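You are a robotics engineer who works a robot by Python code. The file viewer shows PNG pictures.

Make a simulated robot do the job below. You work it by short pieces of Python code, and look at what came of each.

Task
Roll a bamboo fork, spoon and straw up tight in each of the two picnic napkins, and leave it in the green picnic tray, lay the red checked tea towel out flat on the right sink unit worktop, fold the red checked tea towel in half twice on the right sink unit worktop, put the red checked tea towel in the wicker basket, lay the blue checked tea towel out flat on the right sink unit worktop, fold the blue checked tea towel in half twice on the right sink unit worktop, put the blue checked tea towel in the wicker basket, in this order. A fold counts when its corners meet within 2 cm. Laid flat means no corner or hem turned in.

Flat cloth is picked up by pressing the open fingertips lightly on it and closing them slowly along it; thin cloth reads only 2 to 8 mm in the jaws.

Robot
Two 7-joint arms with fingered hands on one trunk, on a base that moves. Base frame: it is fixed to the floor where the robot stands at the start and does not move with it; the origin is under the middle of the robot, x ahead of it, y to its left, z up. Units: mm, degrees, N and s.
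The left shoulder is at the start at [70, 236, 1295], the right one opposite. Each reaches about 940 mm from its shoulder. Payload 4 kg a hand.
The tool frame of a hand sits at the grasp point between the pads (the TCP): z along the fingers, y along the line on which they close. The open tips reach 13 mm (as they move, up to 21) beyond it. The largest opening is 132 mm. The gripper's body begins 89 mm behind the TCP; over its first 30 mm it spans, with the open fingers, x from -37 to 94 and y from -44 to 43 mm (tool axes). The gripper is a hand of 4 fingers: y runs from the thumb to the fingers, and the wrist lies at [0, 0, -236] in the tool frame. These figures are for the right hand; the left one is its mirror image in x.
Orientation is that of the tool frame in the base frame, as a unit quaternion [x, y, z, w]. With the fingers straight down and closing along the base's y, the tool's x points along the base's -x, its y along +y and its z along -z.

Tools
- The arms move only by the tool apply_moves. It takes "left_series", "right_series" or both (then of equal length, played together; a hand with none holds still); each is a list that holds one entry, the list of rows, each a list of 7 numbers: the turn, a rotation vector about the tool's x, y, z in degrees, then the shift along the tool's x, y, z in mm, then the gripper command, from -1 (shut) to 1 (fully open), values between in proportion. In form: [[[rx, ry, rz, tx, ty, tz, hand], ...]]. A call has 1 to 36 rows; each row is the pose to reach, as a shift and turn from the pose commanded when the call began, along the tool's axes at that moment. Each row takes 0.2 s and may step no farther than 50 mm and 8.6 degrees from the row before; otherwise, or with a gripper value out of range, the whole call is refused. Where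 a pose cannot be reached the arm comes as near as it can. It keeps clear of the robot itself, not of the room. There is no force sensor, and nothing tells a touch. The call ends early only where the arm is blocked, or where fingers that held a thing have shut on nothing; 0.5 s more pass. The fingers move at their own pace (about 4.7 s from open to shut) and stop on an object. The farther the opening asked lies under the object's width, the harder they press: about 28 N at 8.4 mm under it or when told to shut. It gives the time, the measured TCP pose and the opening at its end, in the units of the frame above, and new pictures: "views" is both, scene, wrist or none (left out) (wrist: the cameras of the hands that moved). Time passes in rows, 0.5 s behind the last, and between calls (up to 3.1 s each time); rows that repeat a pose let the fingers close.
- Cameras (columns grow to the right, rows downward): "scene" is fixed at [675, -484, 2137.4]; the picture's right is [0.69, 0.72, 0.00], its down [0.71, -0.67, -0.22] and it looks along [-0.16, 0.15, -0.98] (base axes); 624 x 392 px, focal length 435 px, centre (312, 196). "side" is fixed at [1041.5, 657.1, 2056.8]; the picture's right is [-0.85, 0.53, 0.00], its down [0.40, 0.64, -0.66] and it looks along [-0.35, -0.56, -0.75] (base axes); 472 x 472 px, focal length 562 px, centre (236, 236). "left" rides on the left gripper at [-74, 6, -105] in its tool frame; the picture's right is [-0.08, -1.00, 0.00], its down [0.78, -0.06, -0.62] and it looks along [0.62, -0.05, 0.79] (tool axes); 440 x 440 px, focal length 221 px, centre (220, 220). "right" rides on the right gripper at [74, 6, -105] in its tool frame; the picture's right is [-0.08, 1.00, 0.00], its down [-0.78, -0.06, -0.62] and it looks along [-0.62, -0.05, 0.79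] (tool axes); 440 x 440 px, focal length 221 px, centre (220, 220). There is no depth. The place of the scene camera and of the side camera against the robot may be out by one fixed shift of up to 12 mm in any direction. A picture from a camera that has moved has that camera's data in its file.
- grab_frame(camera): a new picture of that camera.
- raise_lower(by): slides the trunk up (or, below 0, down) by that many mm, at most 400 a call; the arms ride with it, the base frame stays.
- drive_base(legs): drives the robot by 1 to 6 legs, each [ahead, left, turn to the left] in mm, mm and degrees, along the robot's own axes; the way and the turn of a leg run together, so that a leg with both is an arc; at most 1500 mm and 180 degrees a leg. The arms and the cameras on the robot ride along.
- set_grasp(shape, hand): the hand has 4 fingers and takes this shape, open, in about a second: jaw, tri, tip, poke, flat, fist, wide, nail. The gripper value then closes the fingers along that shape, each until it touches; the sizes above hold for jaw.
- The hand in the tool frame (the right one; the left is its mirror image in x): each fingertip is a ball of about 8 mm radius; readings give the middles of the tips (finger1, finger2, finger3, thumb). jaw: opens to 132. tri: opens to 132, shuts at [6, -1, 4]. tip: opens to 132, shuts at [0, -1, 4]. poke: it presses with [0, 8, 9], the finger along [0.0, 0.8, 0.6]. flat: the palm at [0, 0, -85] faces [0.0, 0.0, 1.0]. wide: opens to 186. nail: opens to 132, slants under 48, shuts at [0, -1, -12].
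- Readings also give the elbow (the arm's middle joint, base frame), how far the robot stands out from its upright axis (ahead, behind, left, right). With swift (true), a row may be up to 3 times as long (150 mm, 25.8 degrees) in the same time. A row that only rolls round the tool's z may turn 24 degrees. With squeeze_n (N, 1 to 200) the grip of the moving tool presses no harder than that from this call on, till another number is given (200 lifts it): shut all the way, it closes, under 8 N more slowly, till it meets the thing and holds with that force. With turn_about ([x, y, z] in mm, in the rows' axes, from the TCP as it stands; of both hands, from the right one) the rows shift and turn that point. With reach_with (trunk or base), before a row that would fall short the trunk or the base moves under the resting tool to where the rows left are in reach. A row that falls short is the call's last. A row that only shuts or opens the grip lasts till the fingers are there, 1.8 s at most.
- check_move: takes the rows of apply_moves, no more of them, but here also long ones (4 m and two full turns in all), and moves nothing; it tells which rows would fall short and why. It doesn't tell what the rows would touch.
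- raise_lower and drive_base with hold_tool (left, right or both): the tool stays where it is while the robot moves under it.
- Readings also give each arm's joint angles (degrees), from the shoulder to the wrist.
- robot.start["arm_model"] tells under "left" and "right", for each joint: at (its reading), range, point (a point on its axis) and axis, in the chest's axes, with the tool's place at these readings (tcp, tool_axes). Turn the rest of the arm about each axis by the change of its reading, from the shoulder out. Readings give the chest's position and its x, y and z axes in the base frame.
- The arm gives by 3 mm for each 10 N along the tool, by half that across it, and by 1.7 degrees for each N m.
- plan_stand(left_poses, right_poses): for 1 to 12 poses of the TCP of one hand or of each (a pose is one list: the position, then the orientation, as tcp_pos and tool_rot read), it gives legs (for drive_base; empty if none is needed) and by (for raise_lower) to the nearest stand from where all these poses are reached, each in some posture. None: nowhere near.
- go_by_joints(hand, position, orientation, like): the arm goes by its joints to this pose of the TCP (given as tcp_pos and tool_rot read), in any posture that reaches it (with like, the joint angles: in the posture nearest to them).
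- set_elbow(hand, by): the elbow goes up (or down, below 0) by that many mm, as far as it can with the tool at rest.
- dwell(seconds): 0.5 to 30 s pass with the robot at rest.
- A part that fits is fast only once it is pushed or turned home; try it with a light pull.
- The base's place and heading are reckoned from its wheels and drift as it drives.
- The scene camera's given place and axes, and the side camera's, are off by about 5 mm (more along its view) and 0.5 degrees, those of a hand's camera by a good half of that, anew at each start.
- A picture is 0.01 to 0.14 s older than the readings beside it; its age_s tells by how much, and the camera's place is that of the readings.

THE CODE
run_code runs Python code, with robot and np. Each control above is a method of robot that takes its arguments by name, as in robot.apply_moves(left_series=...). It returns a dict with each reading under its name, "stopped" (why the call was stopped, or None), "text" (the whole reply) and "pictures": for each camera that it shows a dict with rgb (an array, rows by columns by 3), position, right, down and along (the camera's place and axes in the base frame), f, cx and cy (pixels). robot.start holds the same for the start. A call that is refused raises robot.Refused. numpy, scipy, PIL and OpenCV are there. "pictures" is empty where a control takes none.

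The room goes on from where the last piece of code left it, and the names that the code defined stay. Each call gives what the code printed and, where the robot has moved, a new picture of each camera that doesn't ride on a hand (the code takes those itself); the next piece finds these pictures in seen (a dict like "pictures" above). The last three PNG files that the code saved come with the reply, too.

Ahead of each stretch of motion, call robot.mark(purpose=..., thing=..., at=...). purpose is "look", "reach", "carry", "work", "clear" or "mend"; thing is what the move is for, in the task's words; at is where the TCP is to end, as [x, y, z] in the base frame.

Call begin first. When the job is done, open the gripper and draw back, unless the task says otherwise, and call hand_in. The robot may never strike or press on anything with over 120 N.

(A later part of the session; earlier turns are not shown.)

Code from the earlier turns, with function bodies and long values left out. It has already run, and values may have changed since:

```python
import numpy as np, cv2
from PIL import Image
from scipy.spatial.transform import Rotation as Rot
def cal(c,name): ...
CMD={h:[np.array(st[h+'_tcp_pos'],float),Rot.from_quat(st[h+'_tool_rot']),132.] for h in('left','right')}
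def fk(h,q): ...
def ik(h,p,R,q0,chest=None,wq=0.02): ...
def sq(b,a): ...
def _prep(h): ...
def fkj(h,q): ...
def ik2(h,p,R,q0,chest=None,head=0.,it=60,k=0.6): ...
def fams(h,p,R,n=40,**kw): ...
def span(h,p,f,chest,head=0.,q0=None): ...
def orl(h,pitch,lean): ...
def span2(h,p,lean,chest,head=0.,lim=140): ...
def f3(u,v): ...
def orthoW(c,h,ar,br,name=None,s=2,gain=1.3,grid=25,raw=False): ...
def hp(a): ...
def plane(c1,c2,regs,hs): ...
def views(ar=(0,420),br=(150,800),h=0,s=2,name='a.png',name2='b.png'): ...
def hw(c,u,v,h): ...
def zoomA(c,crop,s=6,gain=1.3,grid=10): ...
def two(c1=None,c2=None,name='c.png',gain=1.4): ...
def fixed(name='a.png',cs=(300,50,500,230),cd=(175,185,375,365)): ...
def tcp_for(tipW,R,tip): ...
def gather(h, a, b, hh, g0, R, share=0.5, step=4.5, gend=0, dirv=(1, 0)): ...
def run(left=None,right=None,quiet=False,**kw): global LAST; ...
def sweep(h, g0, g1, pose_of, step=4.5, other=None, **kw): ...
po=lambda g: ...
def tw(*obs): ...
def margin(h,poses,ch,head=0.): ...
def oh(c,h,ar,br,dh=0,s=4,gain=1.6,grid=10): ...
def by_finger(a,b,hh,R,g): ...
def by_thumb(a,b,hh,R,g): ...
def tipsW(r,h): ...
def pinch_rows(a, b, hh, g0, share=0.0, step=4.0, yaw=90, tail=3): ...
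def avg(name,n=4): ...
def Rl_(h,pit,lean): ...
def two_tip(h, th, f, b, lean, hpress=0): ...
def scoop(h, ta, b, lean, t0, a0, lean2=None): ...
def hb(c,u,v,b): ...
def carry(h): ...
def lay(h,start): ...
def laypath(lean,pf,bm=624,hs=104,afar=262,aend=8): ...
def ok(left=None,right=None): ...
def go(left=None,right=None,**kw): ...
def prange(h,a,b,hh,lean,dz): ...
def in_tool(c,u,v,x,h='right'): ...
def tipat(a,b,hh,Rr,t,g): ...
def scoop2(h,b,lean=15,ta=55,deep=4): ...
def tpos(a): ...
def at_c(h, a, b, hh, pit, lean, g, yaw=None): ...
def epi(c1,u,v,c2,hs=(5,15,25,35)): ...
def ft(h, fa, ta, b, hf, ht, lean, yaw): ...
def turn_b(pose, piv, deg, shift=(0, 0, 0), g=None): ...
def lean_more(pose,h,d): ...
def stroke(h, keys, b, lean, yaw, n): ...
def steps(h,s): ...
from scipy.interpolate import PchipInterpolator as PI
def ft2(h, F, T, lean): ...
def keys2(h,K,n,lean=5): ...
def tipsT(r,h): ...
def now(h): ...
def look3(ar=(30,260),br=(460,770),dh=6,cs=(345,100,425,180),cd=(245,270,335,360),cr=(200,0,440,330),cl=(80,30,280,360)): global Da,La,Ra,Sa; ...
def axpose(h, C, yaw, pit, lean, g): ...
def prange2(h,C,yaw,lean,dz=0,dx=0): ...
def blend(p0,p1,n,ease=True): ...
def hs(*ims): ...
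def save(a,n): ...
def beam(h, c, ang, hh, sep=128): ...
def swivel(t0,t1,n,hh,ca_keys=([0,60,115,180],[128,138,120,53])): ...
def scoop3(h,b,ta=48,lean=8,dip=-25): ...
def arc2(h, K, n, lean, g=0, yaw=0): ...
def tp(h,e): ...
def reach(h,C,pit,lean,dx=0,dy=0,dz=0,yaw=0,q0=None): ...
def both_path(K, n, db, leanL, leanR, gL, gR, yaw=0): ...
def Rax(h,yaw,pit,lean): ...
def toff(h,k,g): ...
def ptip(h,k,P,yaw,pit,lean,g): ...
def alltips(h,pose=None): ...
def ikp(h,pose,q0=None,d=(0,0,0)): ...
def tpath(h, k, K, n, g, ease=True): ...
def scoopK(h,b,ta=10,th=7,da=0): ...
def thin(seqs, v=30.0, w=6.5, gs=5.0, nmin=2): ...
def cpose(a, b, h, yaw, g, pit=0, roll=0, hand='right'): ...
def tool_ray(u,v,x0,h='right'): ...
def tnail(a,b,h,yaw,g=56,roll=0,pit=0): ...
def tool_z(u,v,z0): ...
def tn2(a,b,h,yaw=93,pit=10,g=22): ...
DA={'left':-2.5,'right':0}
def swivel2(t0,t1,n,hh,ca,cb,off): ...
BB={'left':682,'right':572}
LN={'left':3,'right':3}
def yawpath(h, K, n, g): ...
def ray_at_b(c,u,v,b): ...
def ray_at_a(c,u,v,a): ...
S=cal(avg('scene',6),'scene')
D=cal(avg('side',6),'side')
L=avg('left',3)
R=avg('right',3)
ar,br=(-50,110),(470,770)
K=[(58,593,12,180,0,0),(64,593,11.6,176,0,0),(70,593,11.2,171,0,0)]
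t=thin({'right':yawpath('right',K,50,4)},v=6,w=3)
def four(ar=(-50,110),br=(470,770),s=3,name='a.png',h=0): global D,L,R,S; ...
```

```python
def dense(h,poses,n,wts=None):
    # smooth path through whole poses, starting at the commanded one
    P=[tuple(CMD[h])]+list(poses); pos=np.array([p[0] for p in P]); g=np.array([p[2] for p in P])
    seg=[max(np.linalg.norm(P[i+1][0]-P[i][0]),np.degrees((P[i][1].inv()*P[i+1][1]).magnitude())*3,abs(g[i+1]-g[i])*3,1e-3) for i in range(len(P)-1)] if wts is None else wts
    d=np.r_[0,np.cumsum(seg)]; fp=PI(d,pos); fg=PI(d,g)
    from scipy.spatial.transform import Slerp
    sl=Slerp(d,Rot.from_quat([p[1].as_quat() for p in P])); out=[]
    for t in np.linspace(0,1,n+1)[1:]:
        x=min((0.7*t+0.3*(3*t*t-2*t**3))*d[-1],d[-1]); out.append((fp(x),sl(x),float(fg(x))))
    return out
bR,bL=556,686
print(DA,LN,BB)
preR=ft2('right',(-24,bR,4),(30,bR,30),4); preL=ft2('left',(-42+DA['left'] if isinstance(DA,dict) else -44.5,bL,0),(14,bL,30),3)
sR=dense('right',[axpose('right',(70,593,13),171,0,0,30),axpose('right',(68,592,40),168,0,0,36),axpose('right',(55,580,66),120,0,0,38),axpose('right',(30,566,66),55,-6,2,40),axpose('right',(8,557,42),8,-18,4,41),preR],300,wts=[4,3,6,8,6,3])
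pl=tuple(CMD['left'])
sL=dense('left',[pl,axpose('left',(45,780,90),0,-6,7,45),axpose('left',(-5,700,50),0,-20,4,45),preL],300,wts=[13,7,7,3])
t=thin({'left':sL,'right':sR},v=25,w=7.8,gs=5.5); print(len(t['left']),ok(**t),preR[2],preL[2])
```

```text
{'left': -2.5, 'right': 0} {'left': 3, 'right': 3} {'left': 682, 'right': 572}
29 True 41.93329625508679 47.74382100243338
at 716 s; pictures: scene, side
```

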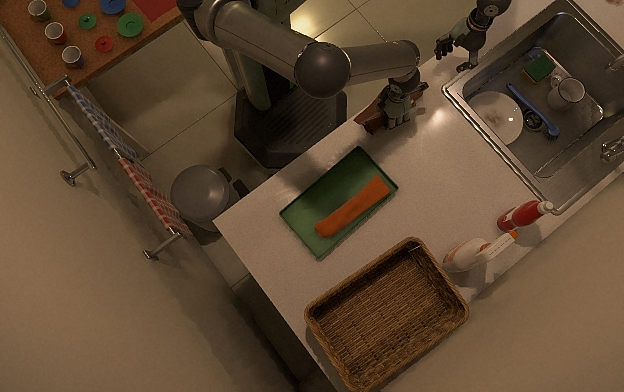

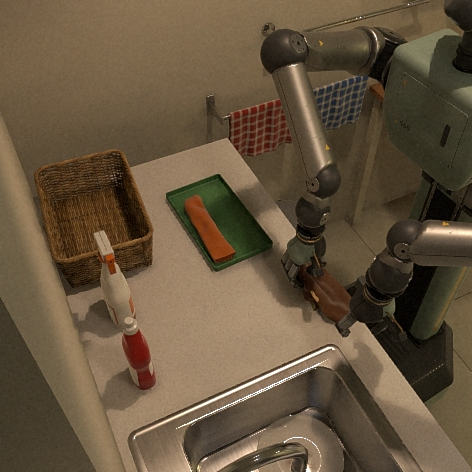

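```python
robot.mark(purpose='mend',thing='brown picnic napkin hem',at=list(map(float,preR[0])))
r=go(**t)
four(ar=(-50,130)); two(R,L)
```

```text
left W [-17.  688.3  15.4] err [ 1.1  2.  -1.2] rot err [0.2 0.1 0. ] gap 46.4 jaw
   tips [[-23.4, 31.7, 5.2], [-0.6, 31.7, 4.8], [22.7, 32.4, 6.1], [-0.3, -34.2, 4.0]] tip h [-4.5 -3.1 -3.4 27.1]
   q [87.8, 32.6, -109.3, 144.3, -84.1, -44.2, 16.4] elbow [377.9, 396.9, 1271.8]
right W [-1.000e-01  5.559e+02  2.520e+01] err [-0.3  0.2  1. ] rot err [ 0.1 -0.  -0. ] gap 40.9 jaw
   tips [[23.1, 29.1, 6.3], [1.2, 29.2, 4.0], [-23.3, 28.7, 5.0], [0.2, -30.8, 3.2]] tip h [ 5.8  9.2 10.1 35.3]
   q [107.7, -3.3, -118.8, 131.0, -71.5, -25.3, 47.1] elbow [403.1, -188.0, 1383.9]
t 723.8 chest [3.9, 0.9, 1293.4] stopped None
at 724 s; pictures: scene, side, a.png, c.png
```

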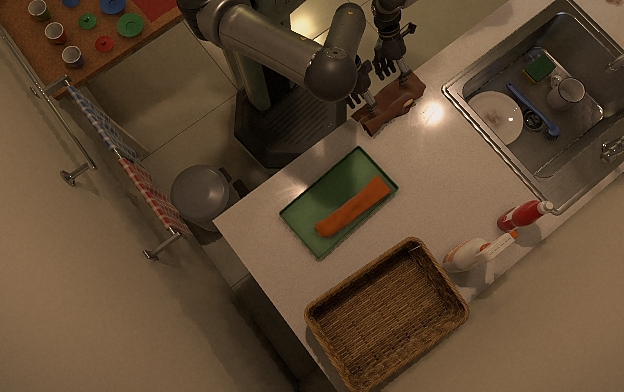

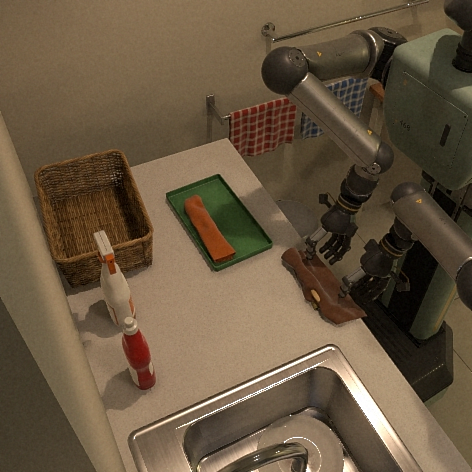

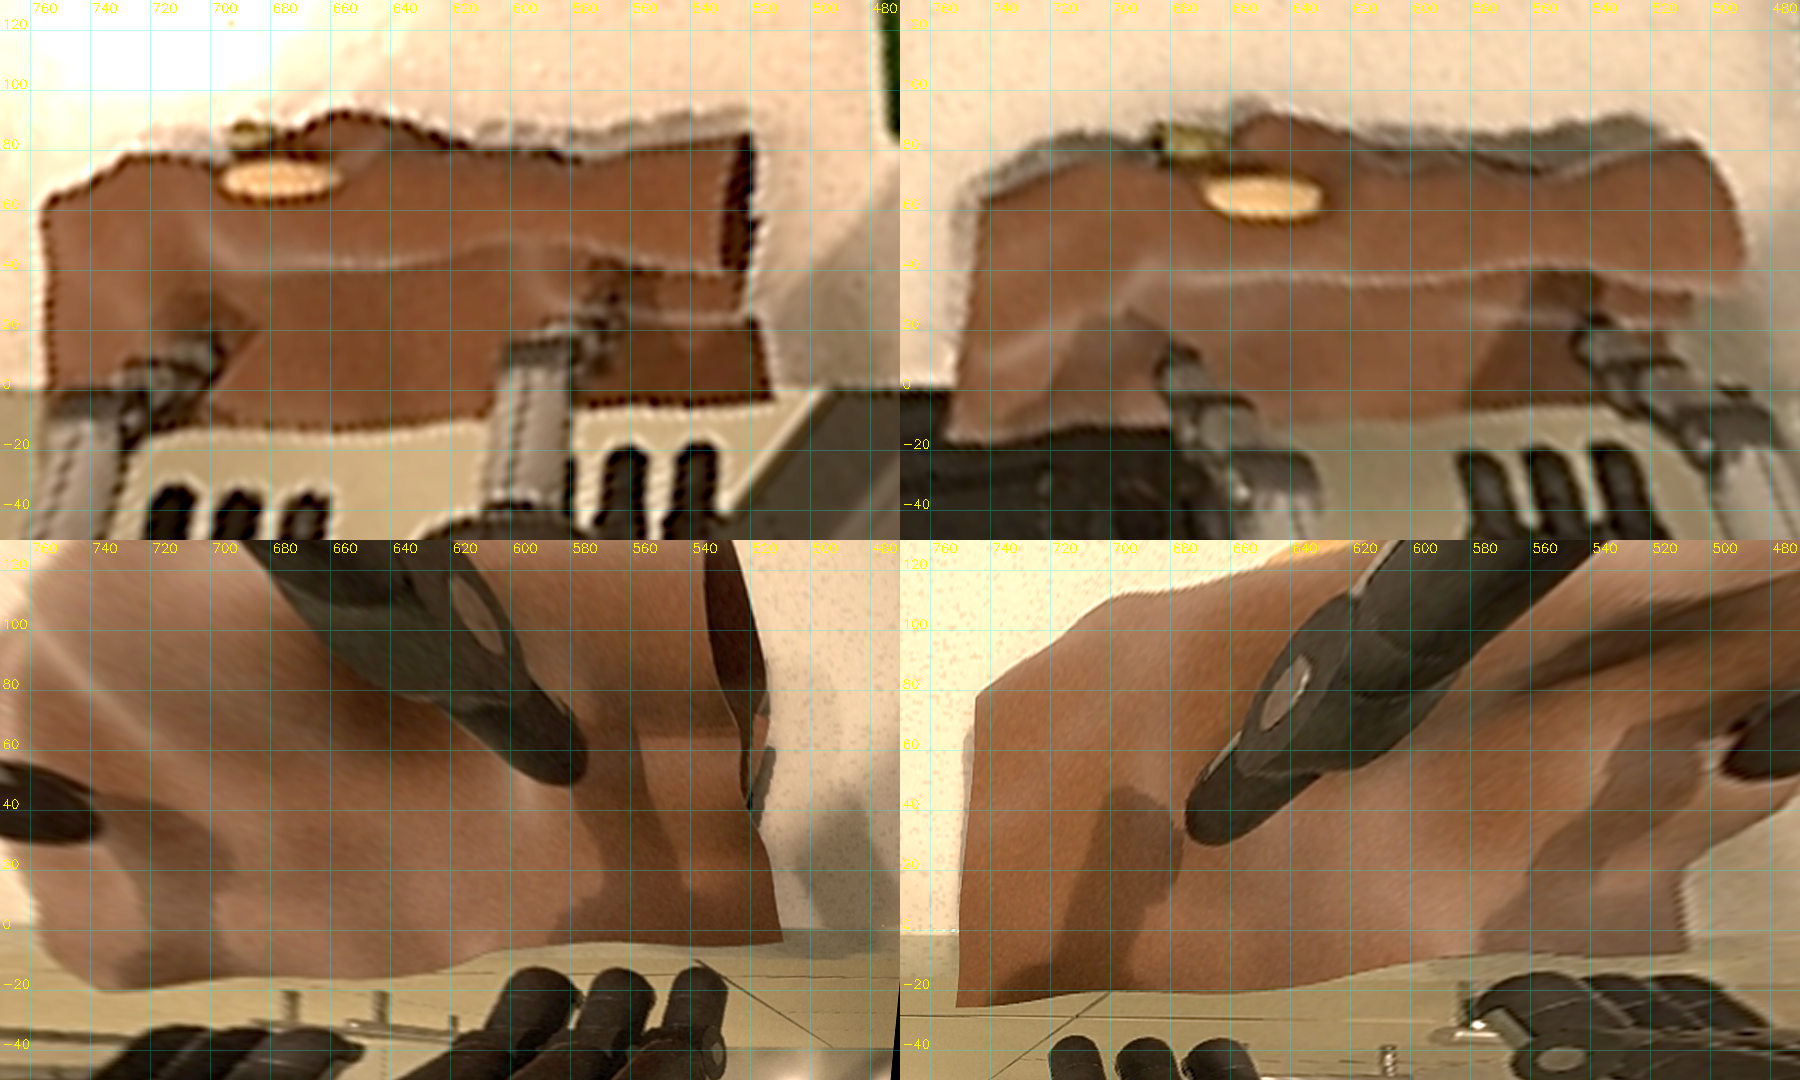

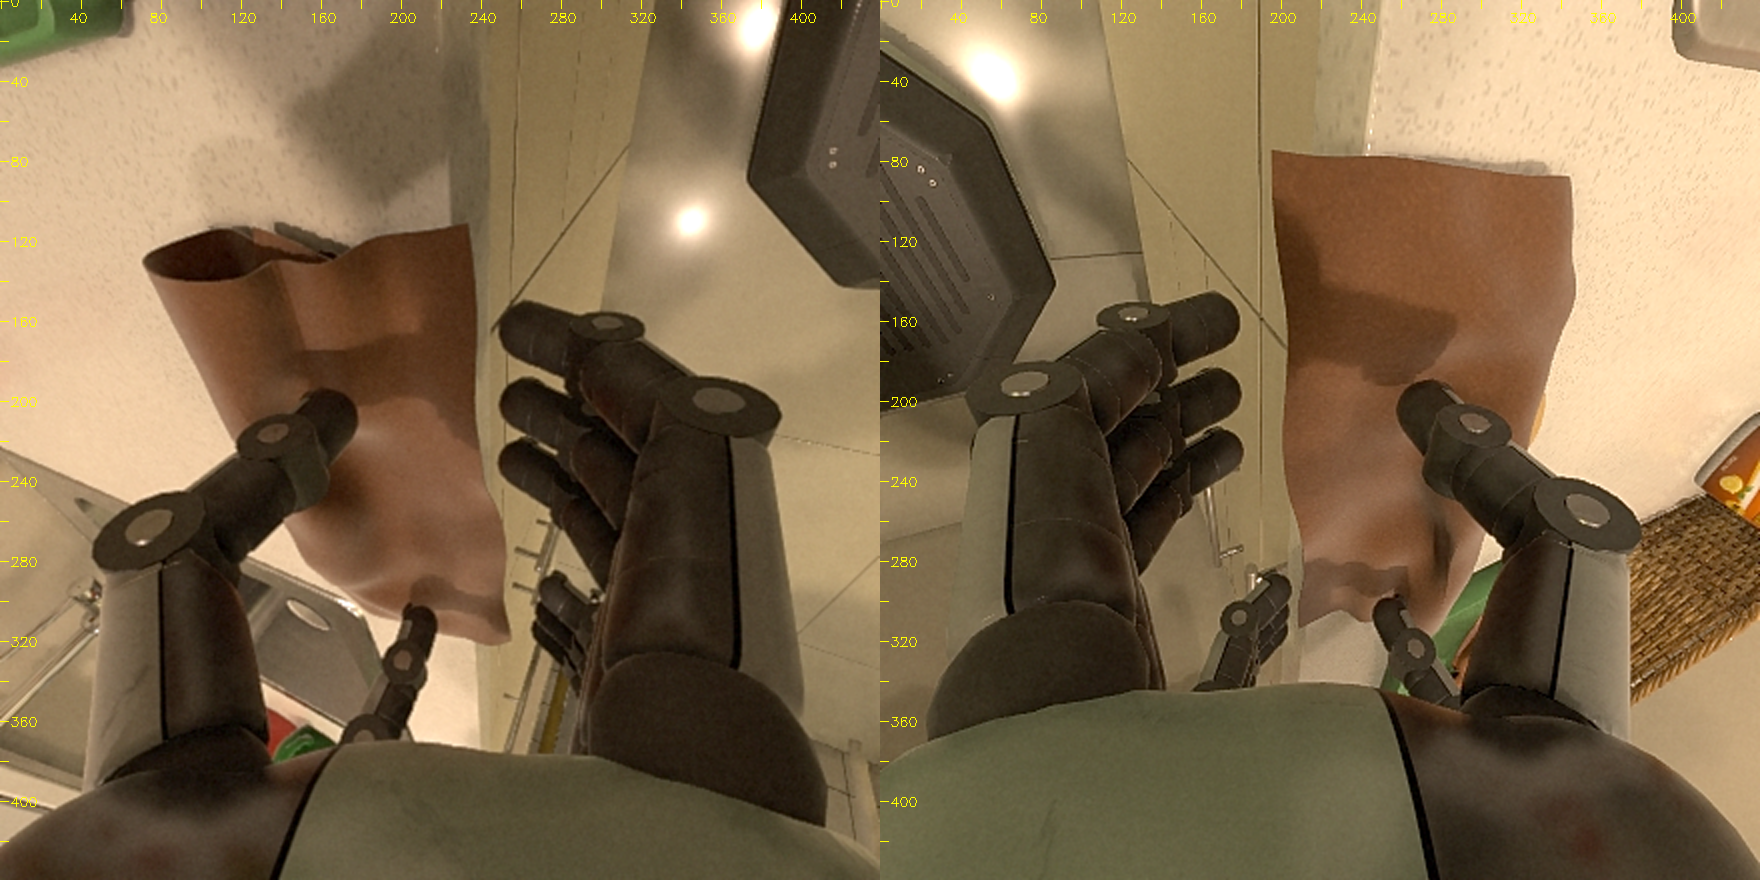

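```python
bR,bL=560,698
KR=[now('right'),(-17,bR,-7,24,bR,16),(-13,bR,-9.5,22,bR,6.6),(-11,bR,-9,18,bR,6.2),(-11,bR,-6.5,14,bR,6.2),(-10.5,bR,-2.5,11.5,bR,6.4)]
KL=[now('left'),(-34,bL-3,-11.5,14,bL-3,16),(-20,bL,-11,15,bL,9.5),(-14,bL,-9.5,14,bL,8.6),(-13.5,bL,-6.5,11.5,bL,8),(-13,bL,-2.5,9,bL,7.4)]
sR=keys2('right',KR,200,4); sL=keys2('left',KL,200,3)
t=thin({'left':sL,'right':sR},v=5,w=3,gs=4.5); 
eR=axpose('right',(-1,bR,7),0,-22,4,0); eL=axpose('left',(-3.5,bL,7),0,-22,3,0)
t['left']+=[eL,eL]; t['right']+=[eR,eR]
print(len(t['left']),ok(**t))
```

```text
14 True
at 724 s; pictures: scene, side
```

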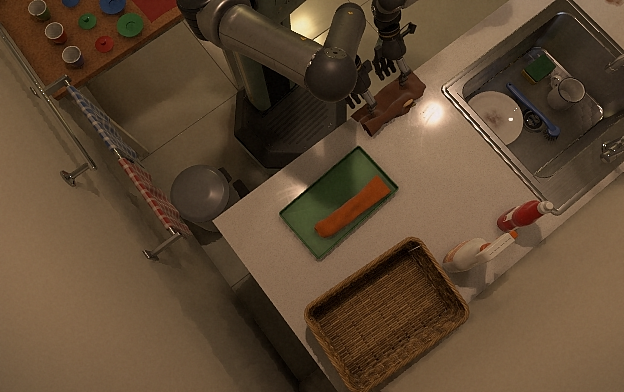

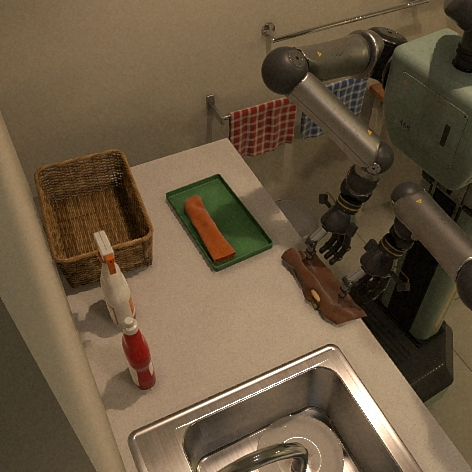

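```python
r=go(**t,squeeze_n=8)
two()
```

```text
left W [ -5.6 699.2   8.8] err [0.5 0.9 0. ] rot err [ 0.1  0.1 -0.2] gap 3.7 jaw
   tips [[-22.6, 4.6, 3.9], [0.2, 10.1, 5.2], [23.4, 5.8, 4.2], [0.2, -7.8, 1.3]] tip h [ 2.3  0.2  4.  10.5]
   q [94.9, 36.4, -115.4, 140.4, -70.8, -36.8, 4.0] elbow [366.0, 418.9, 1306.1]
right W [ -4.2 559.9  14.2] err [-0.6  0.2 -0.1] rot err [ 0.   0.  -0.2] gap 4.6 jaw
   tips [[23.1, 4.5, 3.9], [-0.8, 10.2, 5.3], [-22.8, 5.9, 2.6], [-0.5, -7.3, 1.0]] tip h [ 7.5  5.5 11.  16. ]
   q [107.5, -2.9, -120.0, 129.1, -67.7, -23.4, 43.9] elbow [404.1, -191.2, 1382.9]
t 727.9 chest [4.0, 1.1, 1293.7] stopped None
at 728 s; pictures: scene, side, c.png
```

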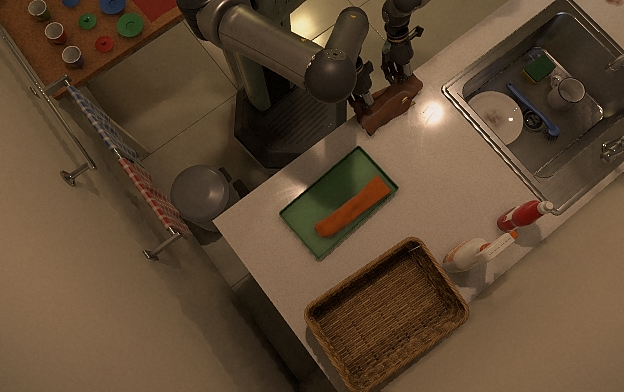

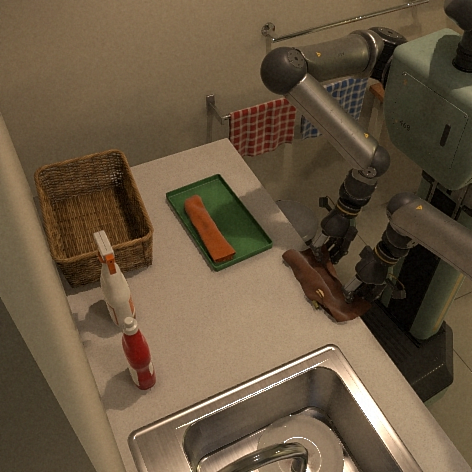

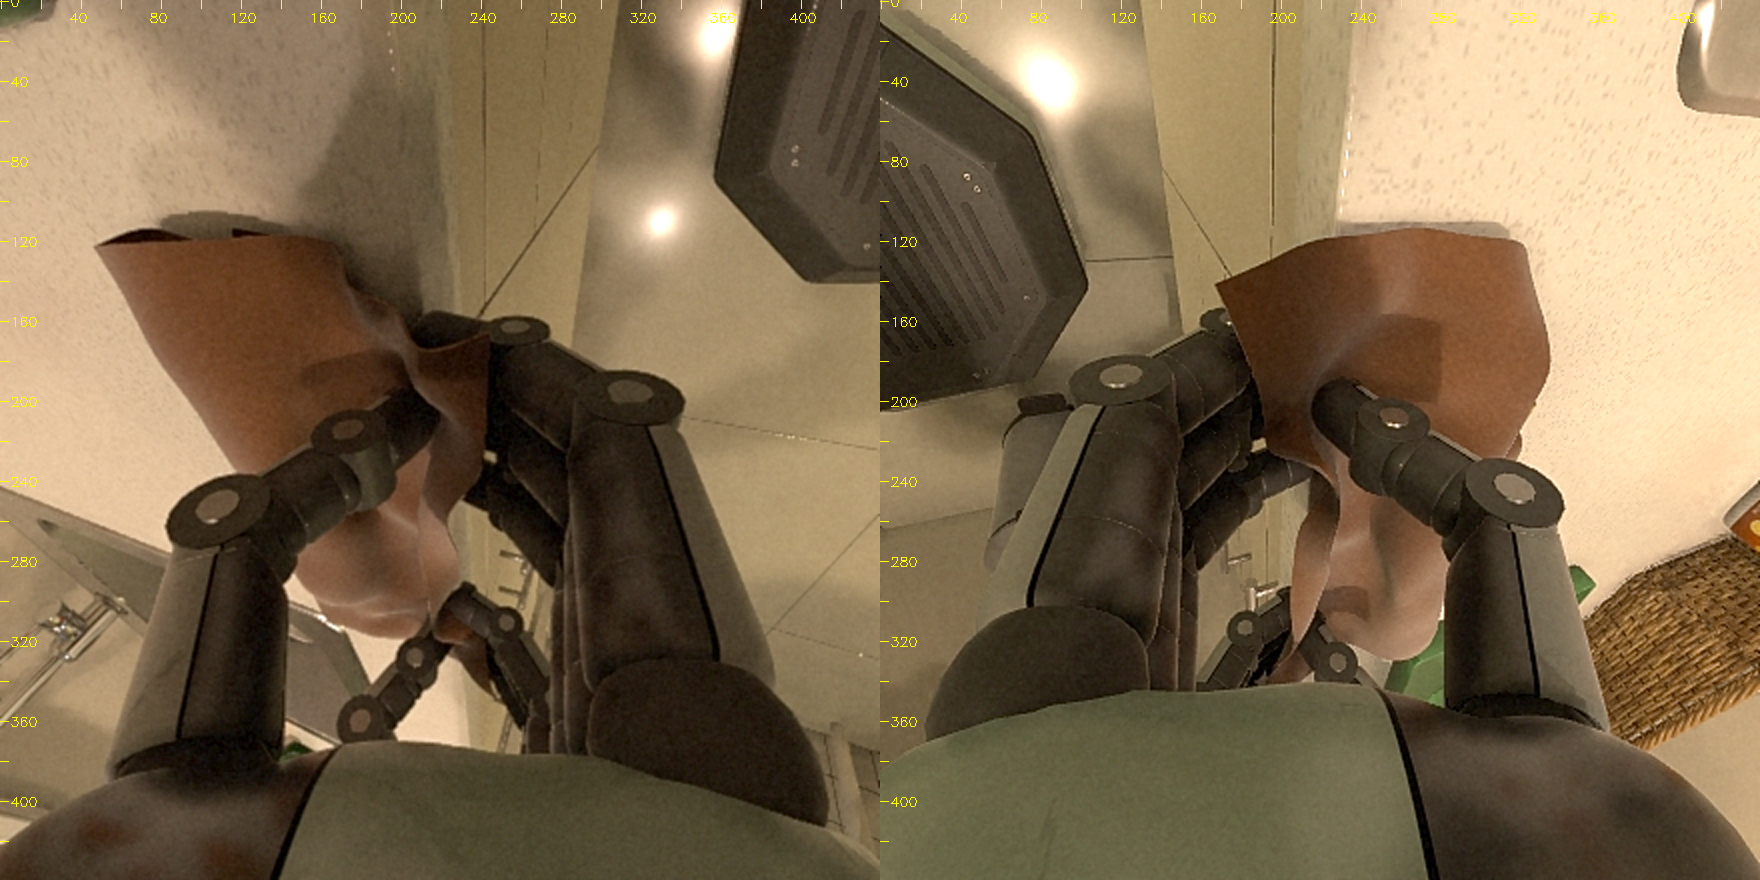

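```python
Kp=[(-1,7,-22),(8,34,-16),(30,62,-9),(62,82,-3),(100,92,0)]
sR=arc2('right',[(a,bR,h,p) for a,h,p in Kp],100,4,0); sL=arc2('left',[(a-2.5,bL,h,p) for a,h,p in Kp],100,3,0)
t=thin({'left':sL,'right':sR},v=14)
robot.mark(purpose='mend',thing='brown picnic napkin (unroll)',at=list(map(float,sR[-1][0])))
r=go(**t)
S,D=fixed(cs=(330,30,500,200),cd=(210,200,390,370)); two()
```

```text
left W [ 96.7 699.   94.6] err [0.2 0.8 0.1] rot err [0.2 0.1 0.1] gap 0.0 jaw
   tips [[-22.4, 0.3, 3.1], [-0.6, 10.6, 7.2], [23.3, 1.8, 4.2], [0.3, -4.5, 1.8]] tip h [90.3 87.3 91.7 92.8]
   q [111.5, 30.5, -113.9, 109.6, -68.9, 13.8, -17.8] elbow [367.2, 387.2, 1396.9]
right W [ 98.1 559.7 100.7] err [-0.9  0.1  0.7] rot err [-0.1 -0.2 -0.1] gap 1.1 jaw
   tips [[22.9, 2.6, 4.3], [-0.8, 10.2, 5.3], [-22.6, 3.6, 3.4], [-0.5, -6.0, 1.2]] tip h [94.7 95.5 99.  99.5]
   q [114.0, 14.2, -114.6, 105.5, -61.8, 16.9, 6.7] elbow [389.1, -293.1, 1421.1]
t 731.0 chest [5.3, 0.9, 1293.1] stopped None
at 732 s; pictures: scene, side, a.png, c.png
```

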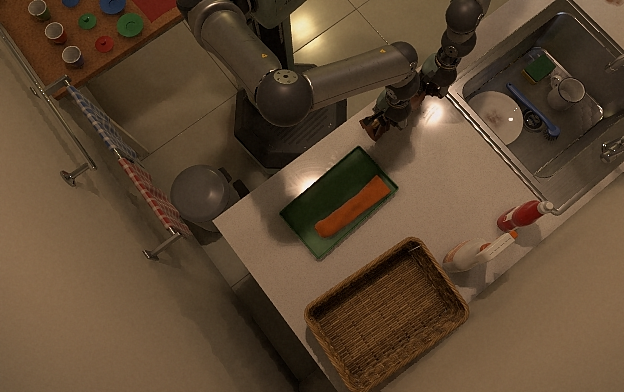

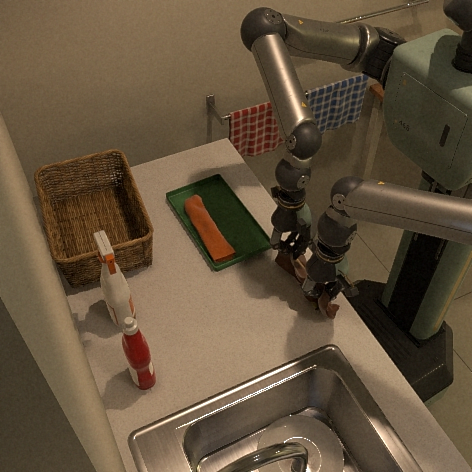

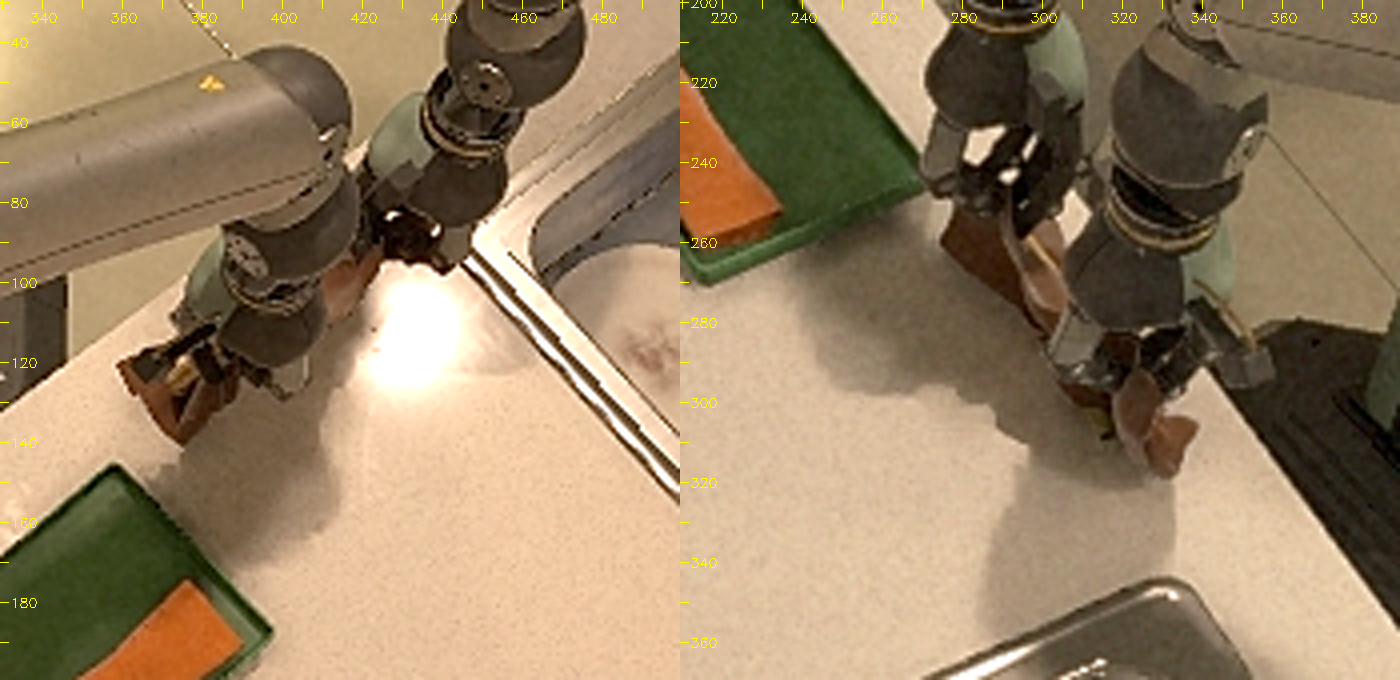

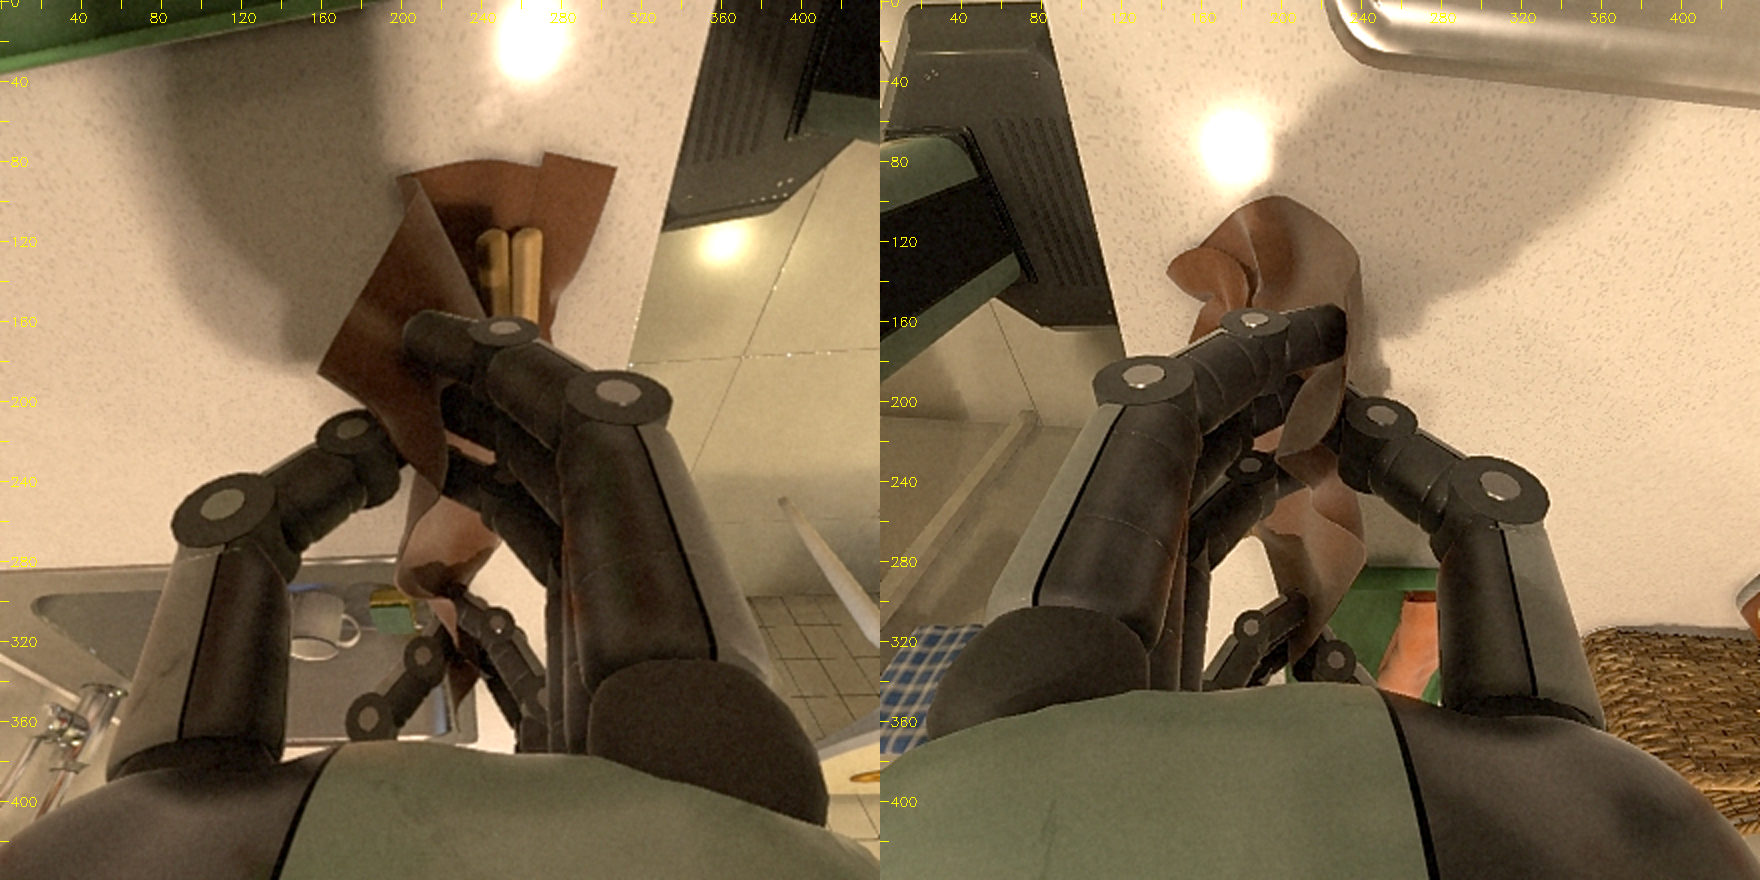

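```python
S=avg('scene',6); D=avg('side',6); L=avg('left',4); R=avg('right',4)
Image.fromarray(np.hstack([zoomA(S,(350,80,440,150),10,2.0)[:700],zoomA(D,(270,225,350,325),7,1.7)[:700]])).save('a.png')
Image.fromarray(np.hstack([zoomA(R,(150,60,320,210),5,1.7),zoomA(L,(120,80,270,230),5,1.5)])).save('c.png')
S=cal(S,'scene');D=cal(D,'side');L=cal(L,'left');R=cal(R,'right')
for p in[(307,83),(271,76),(270,84),(198,88),(246,114),(263,114),(276,150)]: print(p,hw(R,*p,3.5+3))
for p in[(143,135),(160,124),(195,98),(185,140),(155,168)]: print(p,hw(L,*p,-2+3))
```

```text
(307, 83) [ 25.7 519.9   6.5]
(271, 76) [ 53.6 513.1   6.5]
(270, 84) [ 53.9 518.3   6.5]
(198, 88) [109.4 516.5   6.5]
(246, 114) [ 72.3 538.5   6.5]
(263, 114) [ 58.2 539.7   6.5]
(276, 150) [ 44.5 572.4   6.5]
(143, 135) [ 28.5 701.1   1. ]
(160, 124) [ 44.6 711.9   1. ]
(195, 98) [ 74.9 734.6   1. ]
(185, 140) [ 65.9 699.5   1. ]
(155, 168) [ 35.5 668.9   1. ]
at 735 s; pictures: a.png, c.png
```

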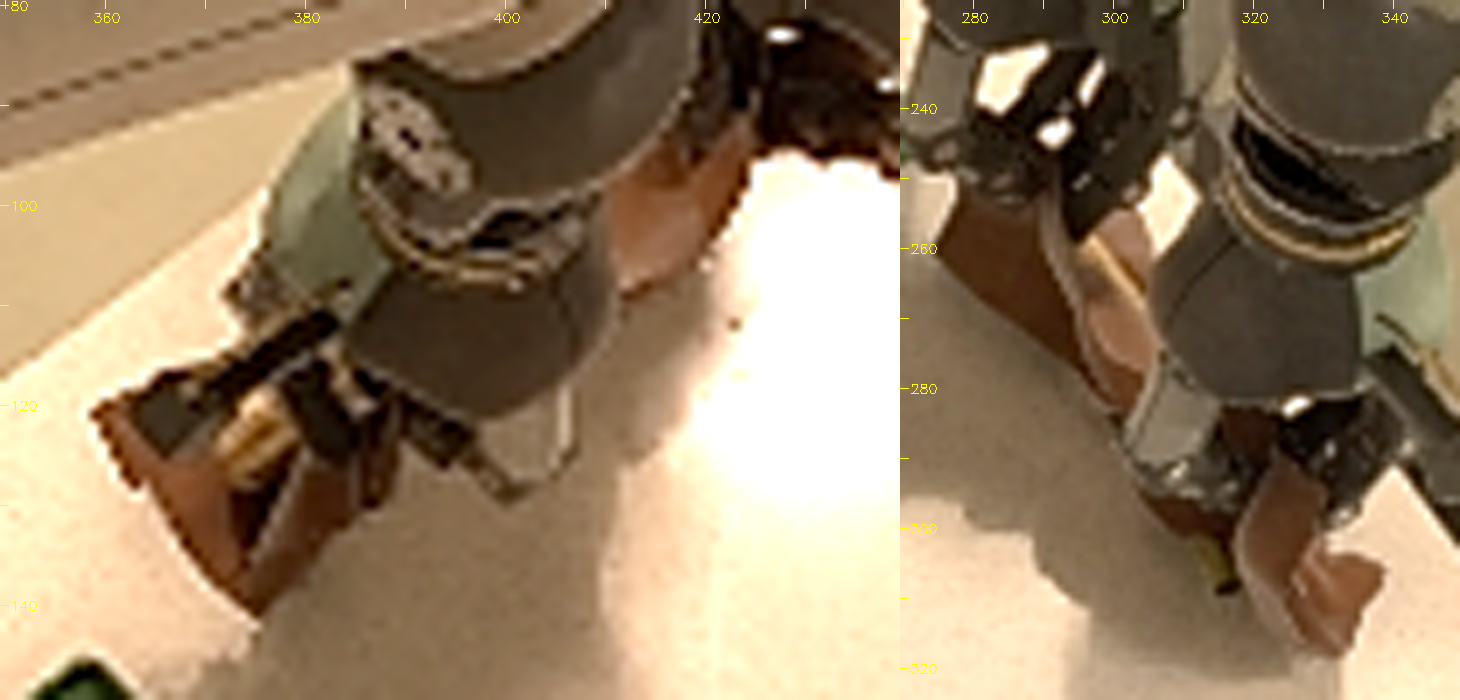

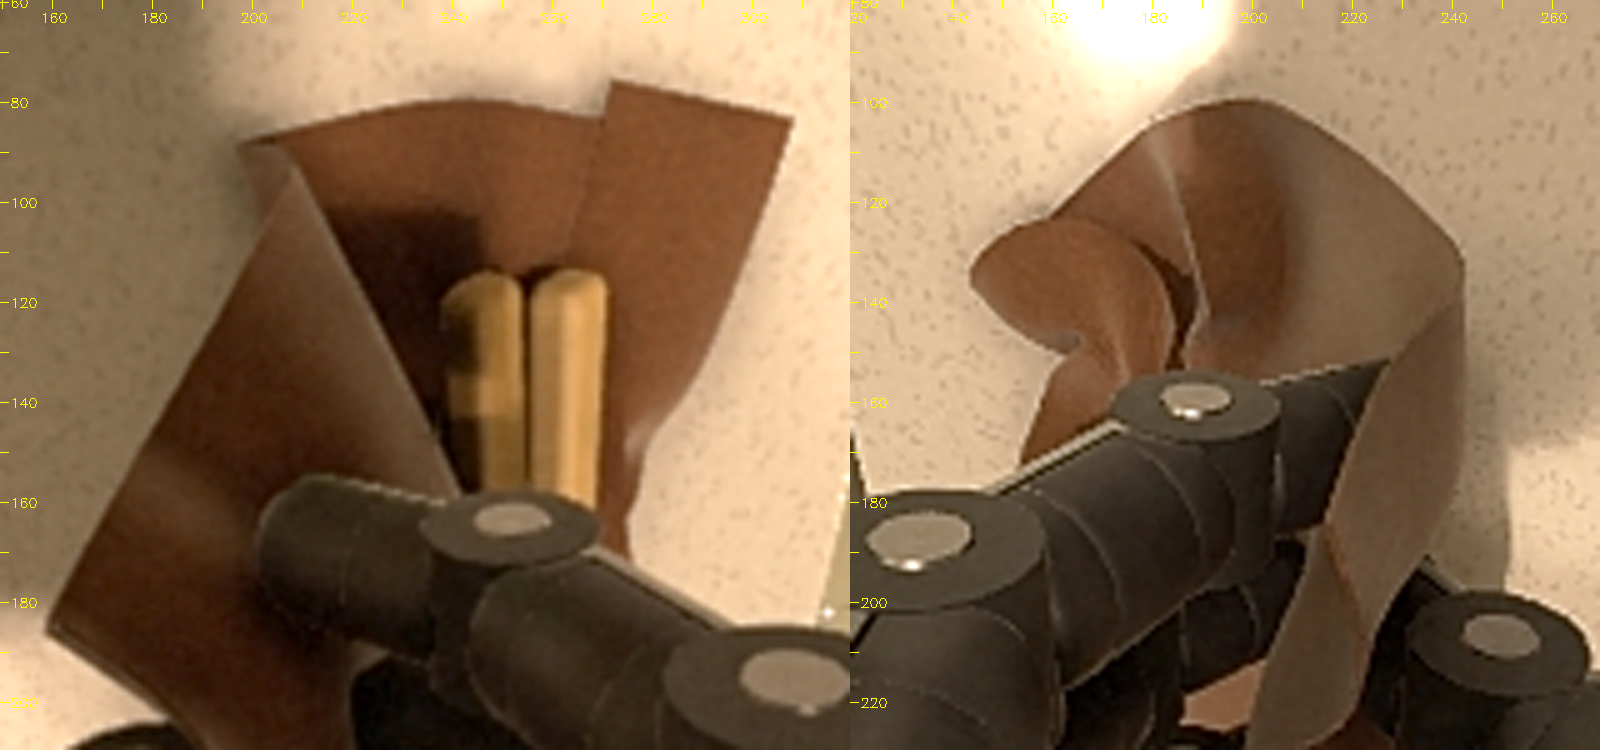

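```python
Kp=[(100,92,0),(140,88,0),(180,66,0),(212,38,1),(226,24,2)]
sR=arc2('right',[(a,bR,h,p) for a,h,p in Kp],100,4,0); sL=arc2('left',[(a-2.5,bL,h,p) for a,h,p in Kp],100,3,0)
t=thin({'left':sL,'right':sR},v=14)
robot.mark(purpose='mend',thing='brown picnic napkin (spread)',at=list(map(float,sR[-1][0])))
r=go(**t)
S,D=fixed(cs=(340,50,510,220),cd=(190,210,370,380)); two()
```

```text
left W [223.3 699.7  26.4] err [ 0.7  1.5 -0.1] rot err [0.2 0.3 0.2] gap 0.0 jaw
   tips [[-23.5, -1.2, 3.4], [-0.6, 10.6, 7.2], [23.4, 1.0, 4.1], [-0.3, -3.4, 1.6]] tip h [21.6 19.5 23.7 24.7]
   q [101.0, 14.4, -120.5, 70.8, -65.2, 22.2, -37.9] elbow [410.0, 295.8, 1343.0]
right W [225.  560.6  32.8] err [-0.2  0.9  0.8] rot err [ 0.3  0.1 -0.2] gap 1.1 jaw
   tips [[22.9, 2.6, 4.3], [-0.8, 10.2, 5.3], [-22.6, 3.6, 3.4], [-0.5, -6.0, 1.2]] tip h [27.  27.9 31.1 31.5]
   q [103.8, 4.2, -124.3, 70.8, -58.6, 26.1, -14.7] elbow [412.3, -235.0, 1359.9]
t 738.0 chest [5.8, 0.7, 1293.1] stopped None
at 739 s; pictures: scene, side, a.png, c.png
```

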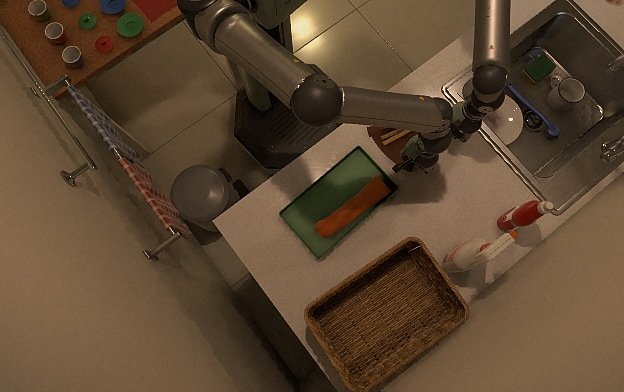

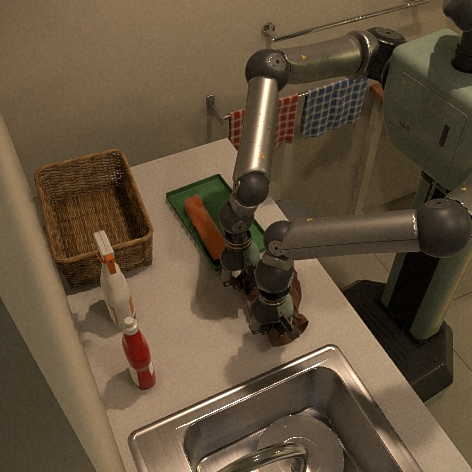

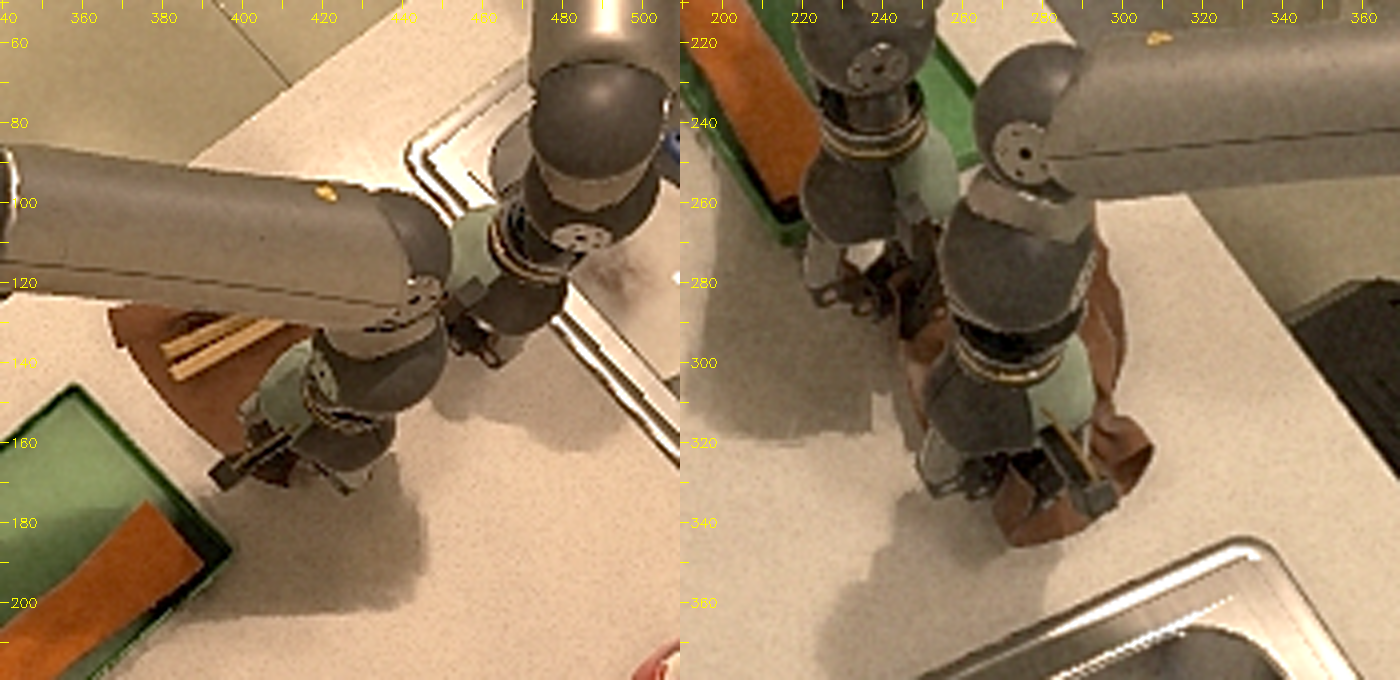

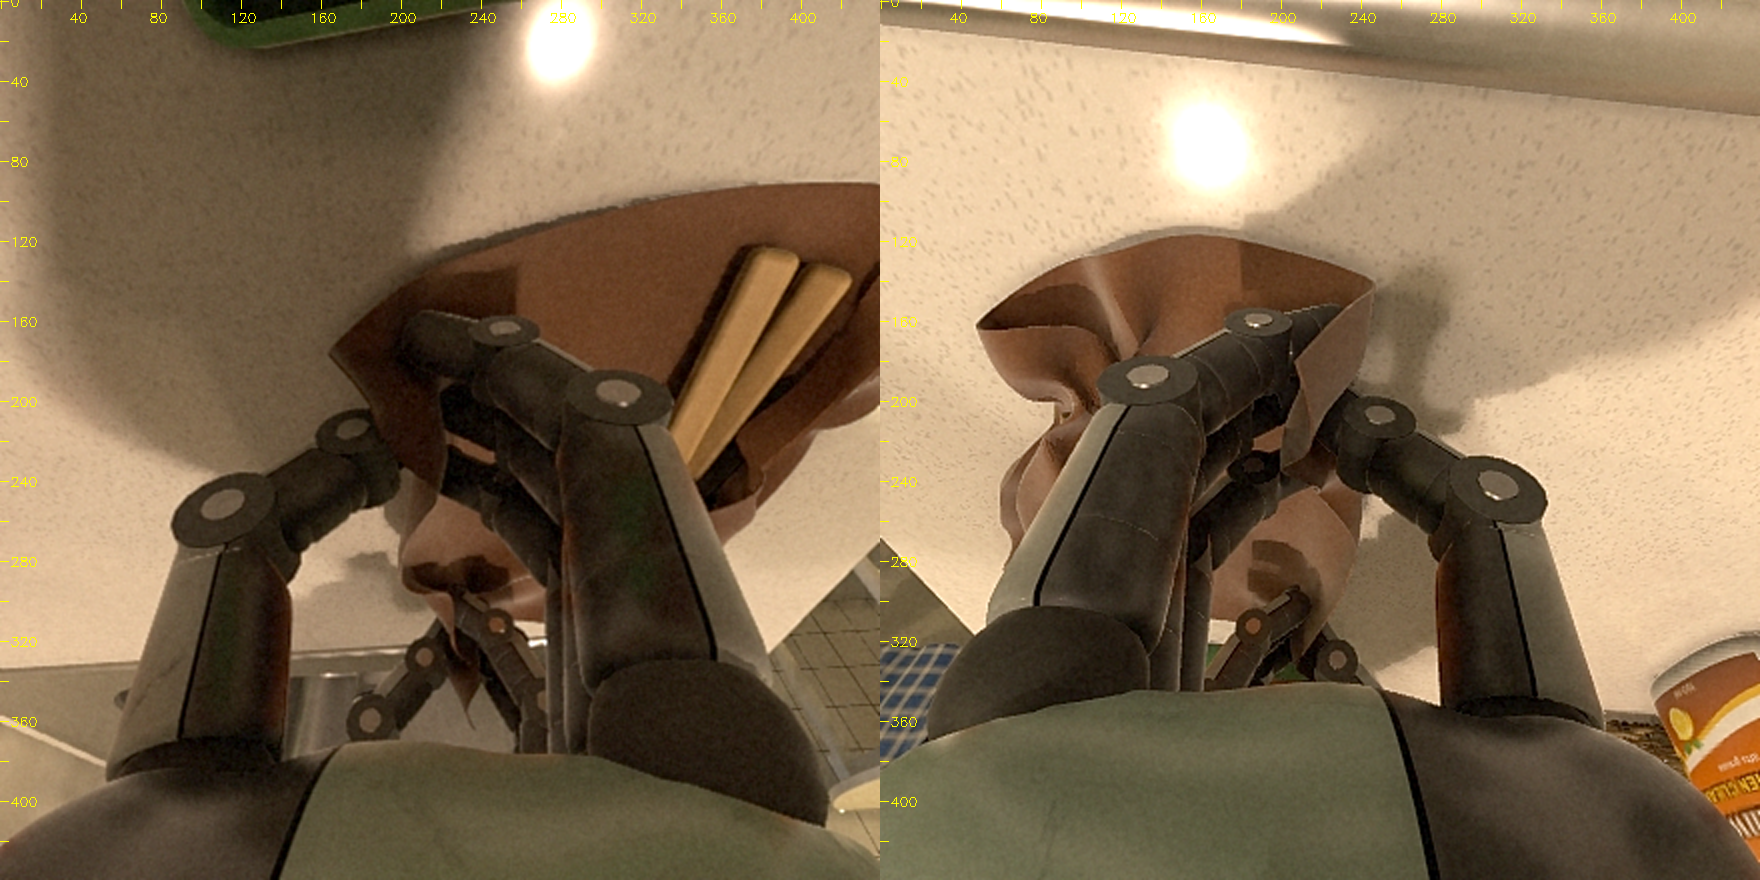

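```python
sR=dense('right',[axpose('right',(238,bR,21),0,2,4,20),axpose('right',(248,bR,30),0,2,4,30),axpose('right',(240,545,75),0,0,4,34),axpose('right',(150,480,110),0,0,4,36)],200,wts=[4,2,3,5])
sL=dense('left',[axpose('left',(235.5,bL,21),0,2,3,20),axpose('left',(245.5,bL,30),0,2,3,30),axpose('left',(232,712,70),0,0,3,34),axpose('left',(130,745,85),0,0,3,60)],200,wts=[4,2,3,5])
t=thin({'left':sL,'right':sR},v=25,gs=5.5)
robot.mark(purpose='clear',thing='brown picnic napkin',at=list(map(float,sL[-1][0])))
r=go(**t)
S,D=fixed(cs=(340,50,510,220),cd=(190,210,370,380)); two()
```

```text
left W [129.3 746.4  87.3] err [ 0.3  1.2 -0.2] rot err [-0.2  0.1  0.1] gap 58.7 jaw
   tips [[-22.8, 37.5, 5.8], [0.5, 38.2, 5.3], [23.4, 38.1, 5.5], [0.1, -39.3, 3.6]] tip h [80.4 82.1 83.2 83.6]
   q [111.1, 33.2, -117.1, 102.1, -68.8, 15.4, -28.2] elbow [360.1, 403.0, 1390.0]
right W [147.8 480.2 118.5] err [-1.2  0.5  0.5] rot err [ 0.   0.  -0.2] gap 34.8 jaw
   tips [[22.9, 25.6, 5.0], [-0.5, 26.3, 5.6], [-23.3, 25.8, 4.3], [0.0, -26.8, 3.2]] tip h [111.9 112.9 115.8 115.3]
   q [117.3, 23.9, -119.2, 103.4, -63.0, 20.3, -5.8] elbow [369.0, -351.0, 1429.9]
t 742.9 chest [5.0, 0.4, 1292.7] stopped None
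at 743 s; pictures: scene, side, a.png, c.png
```

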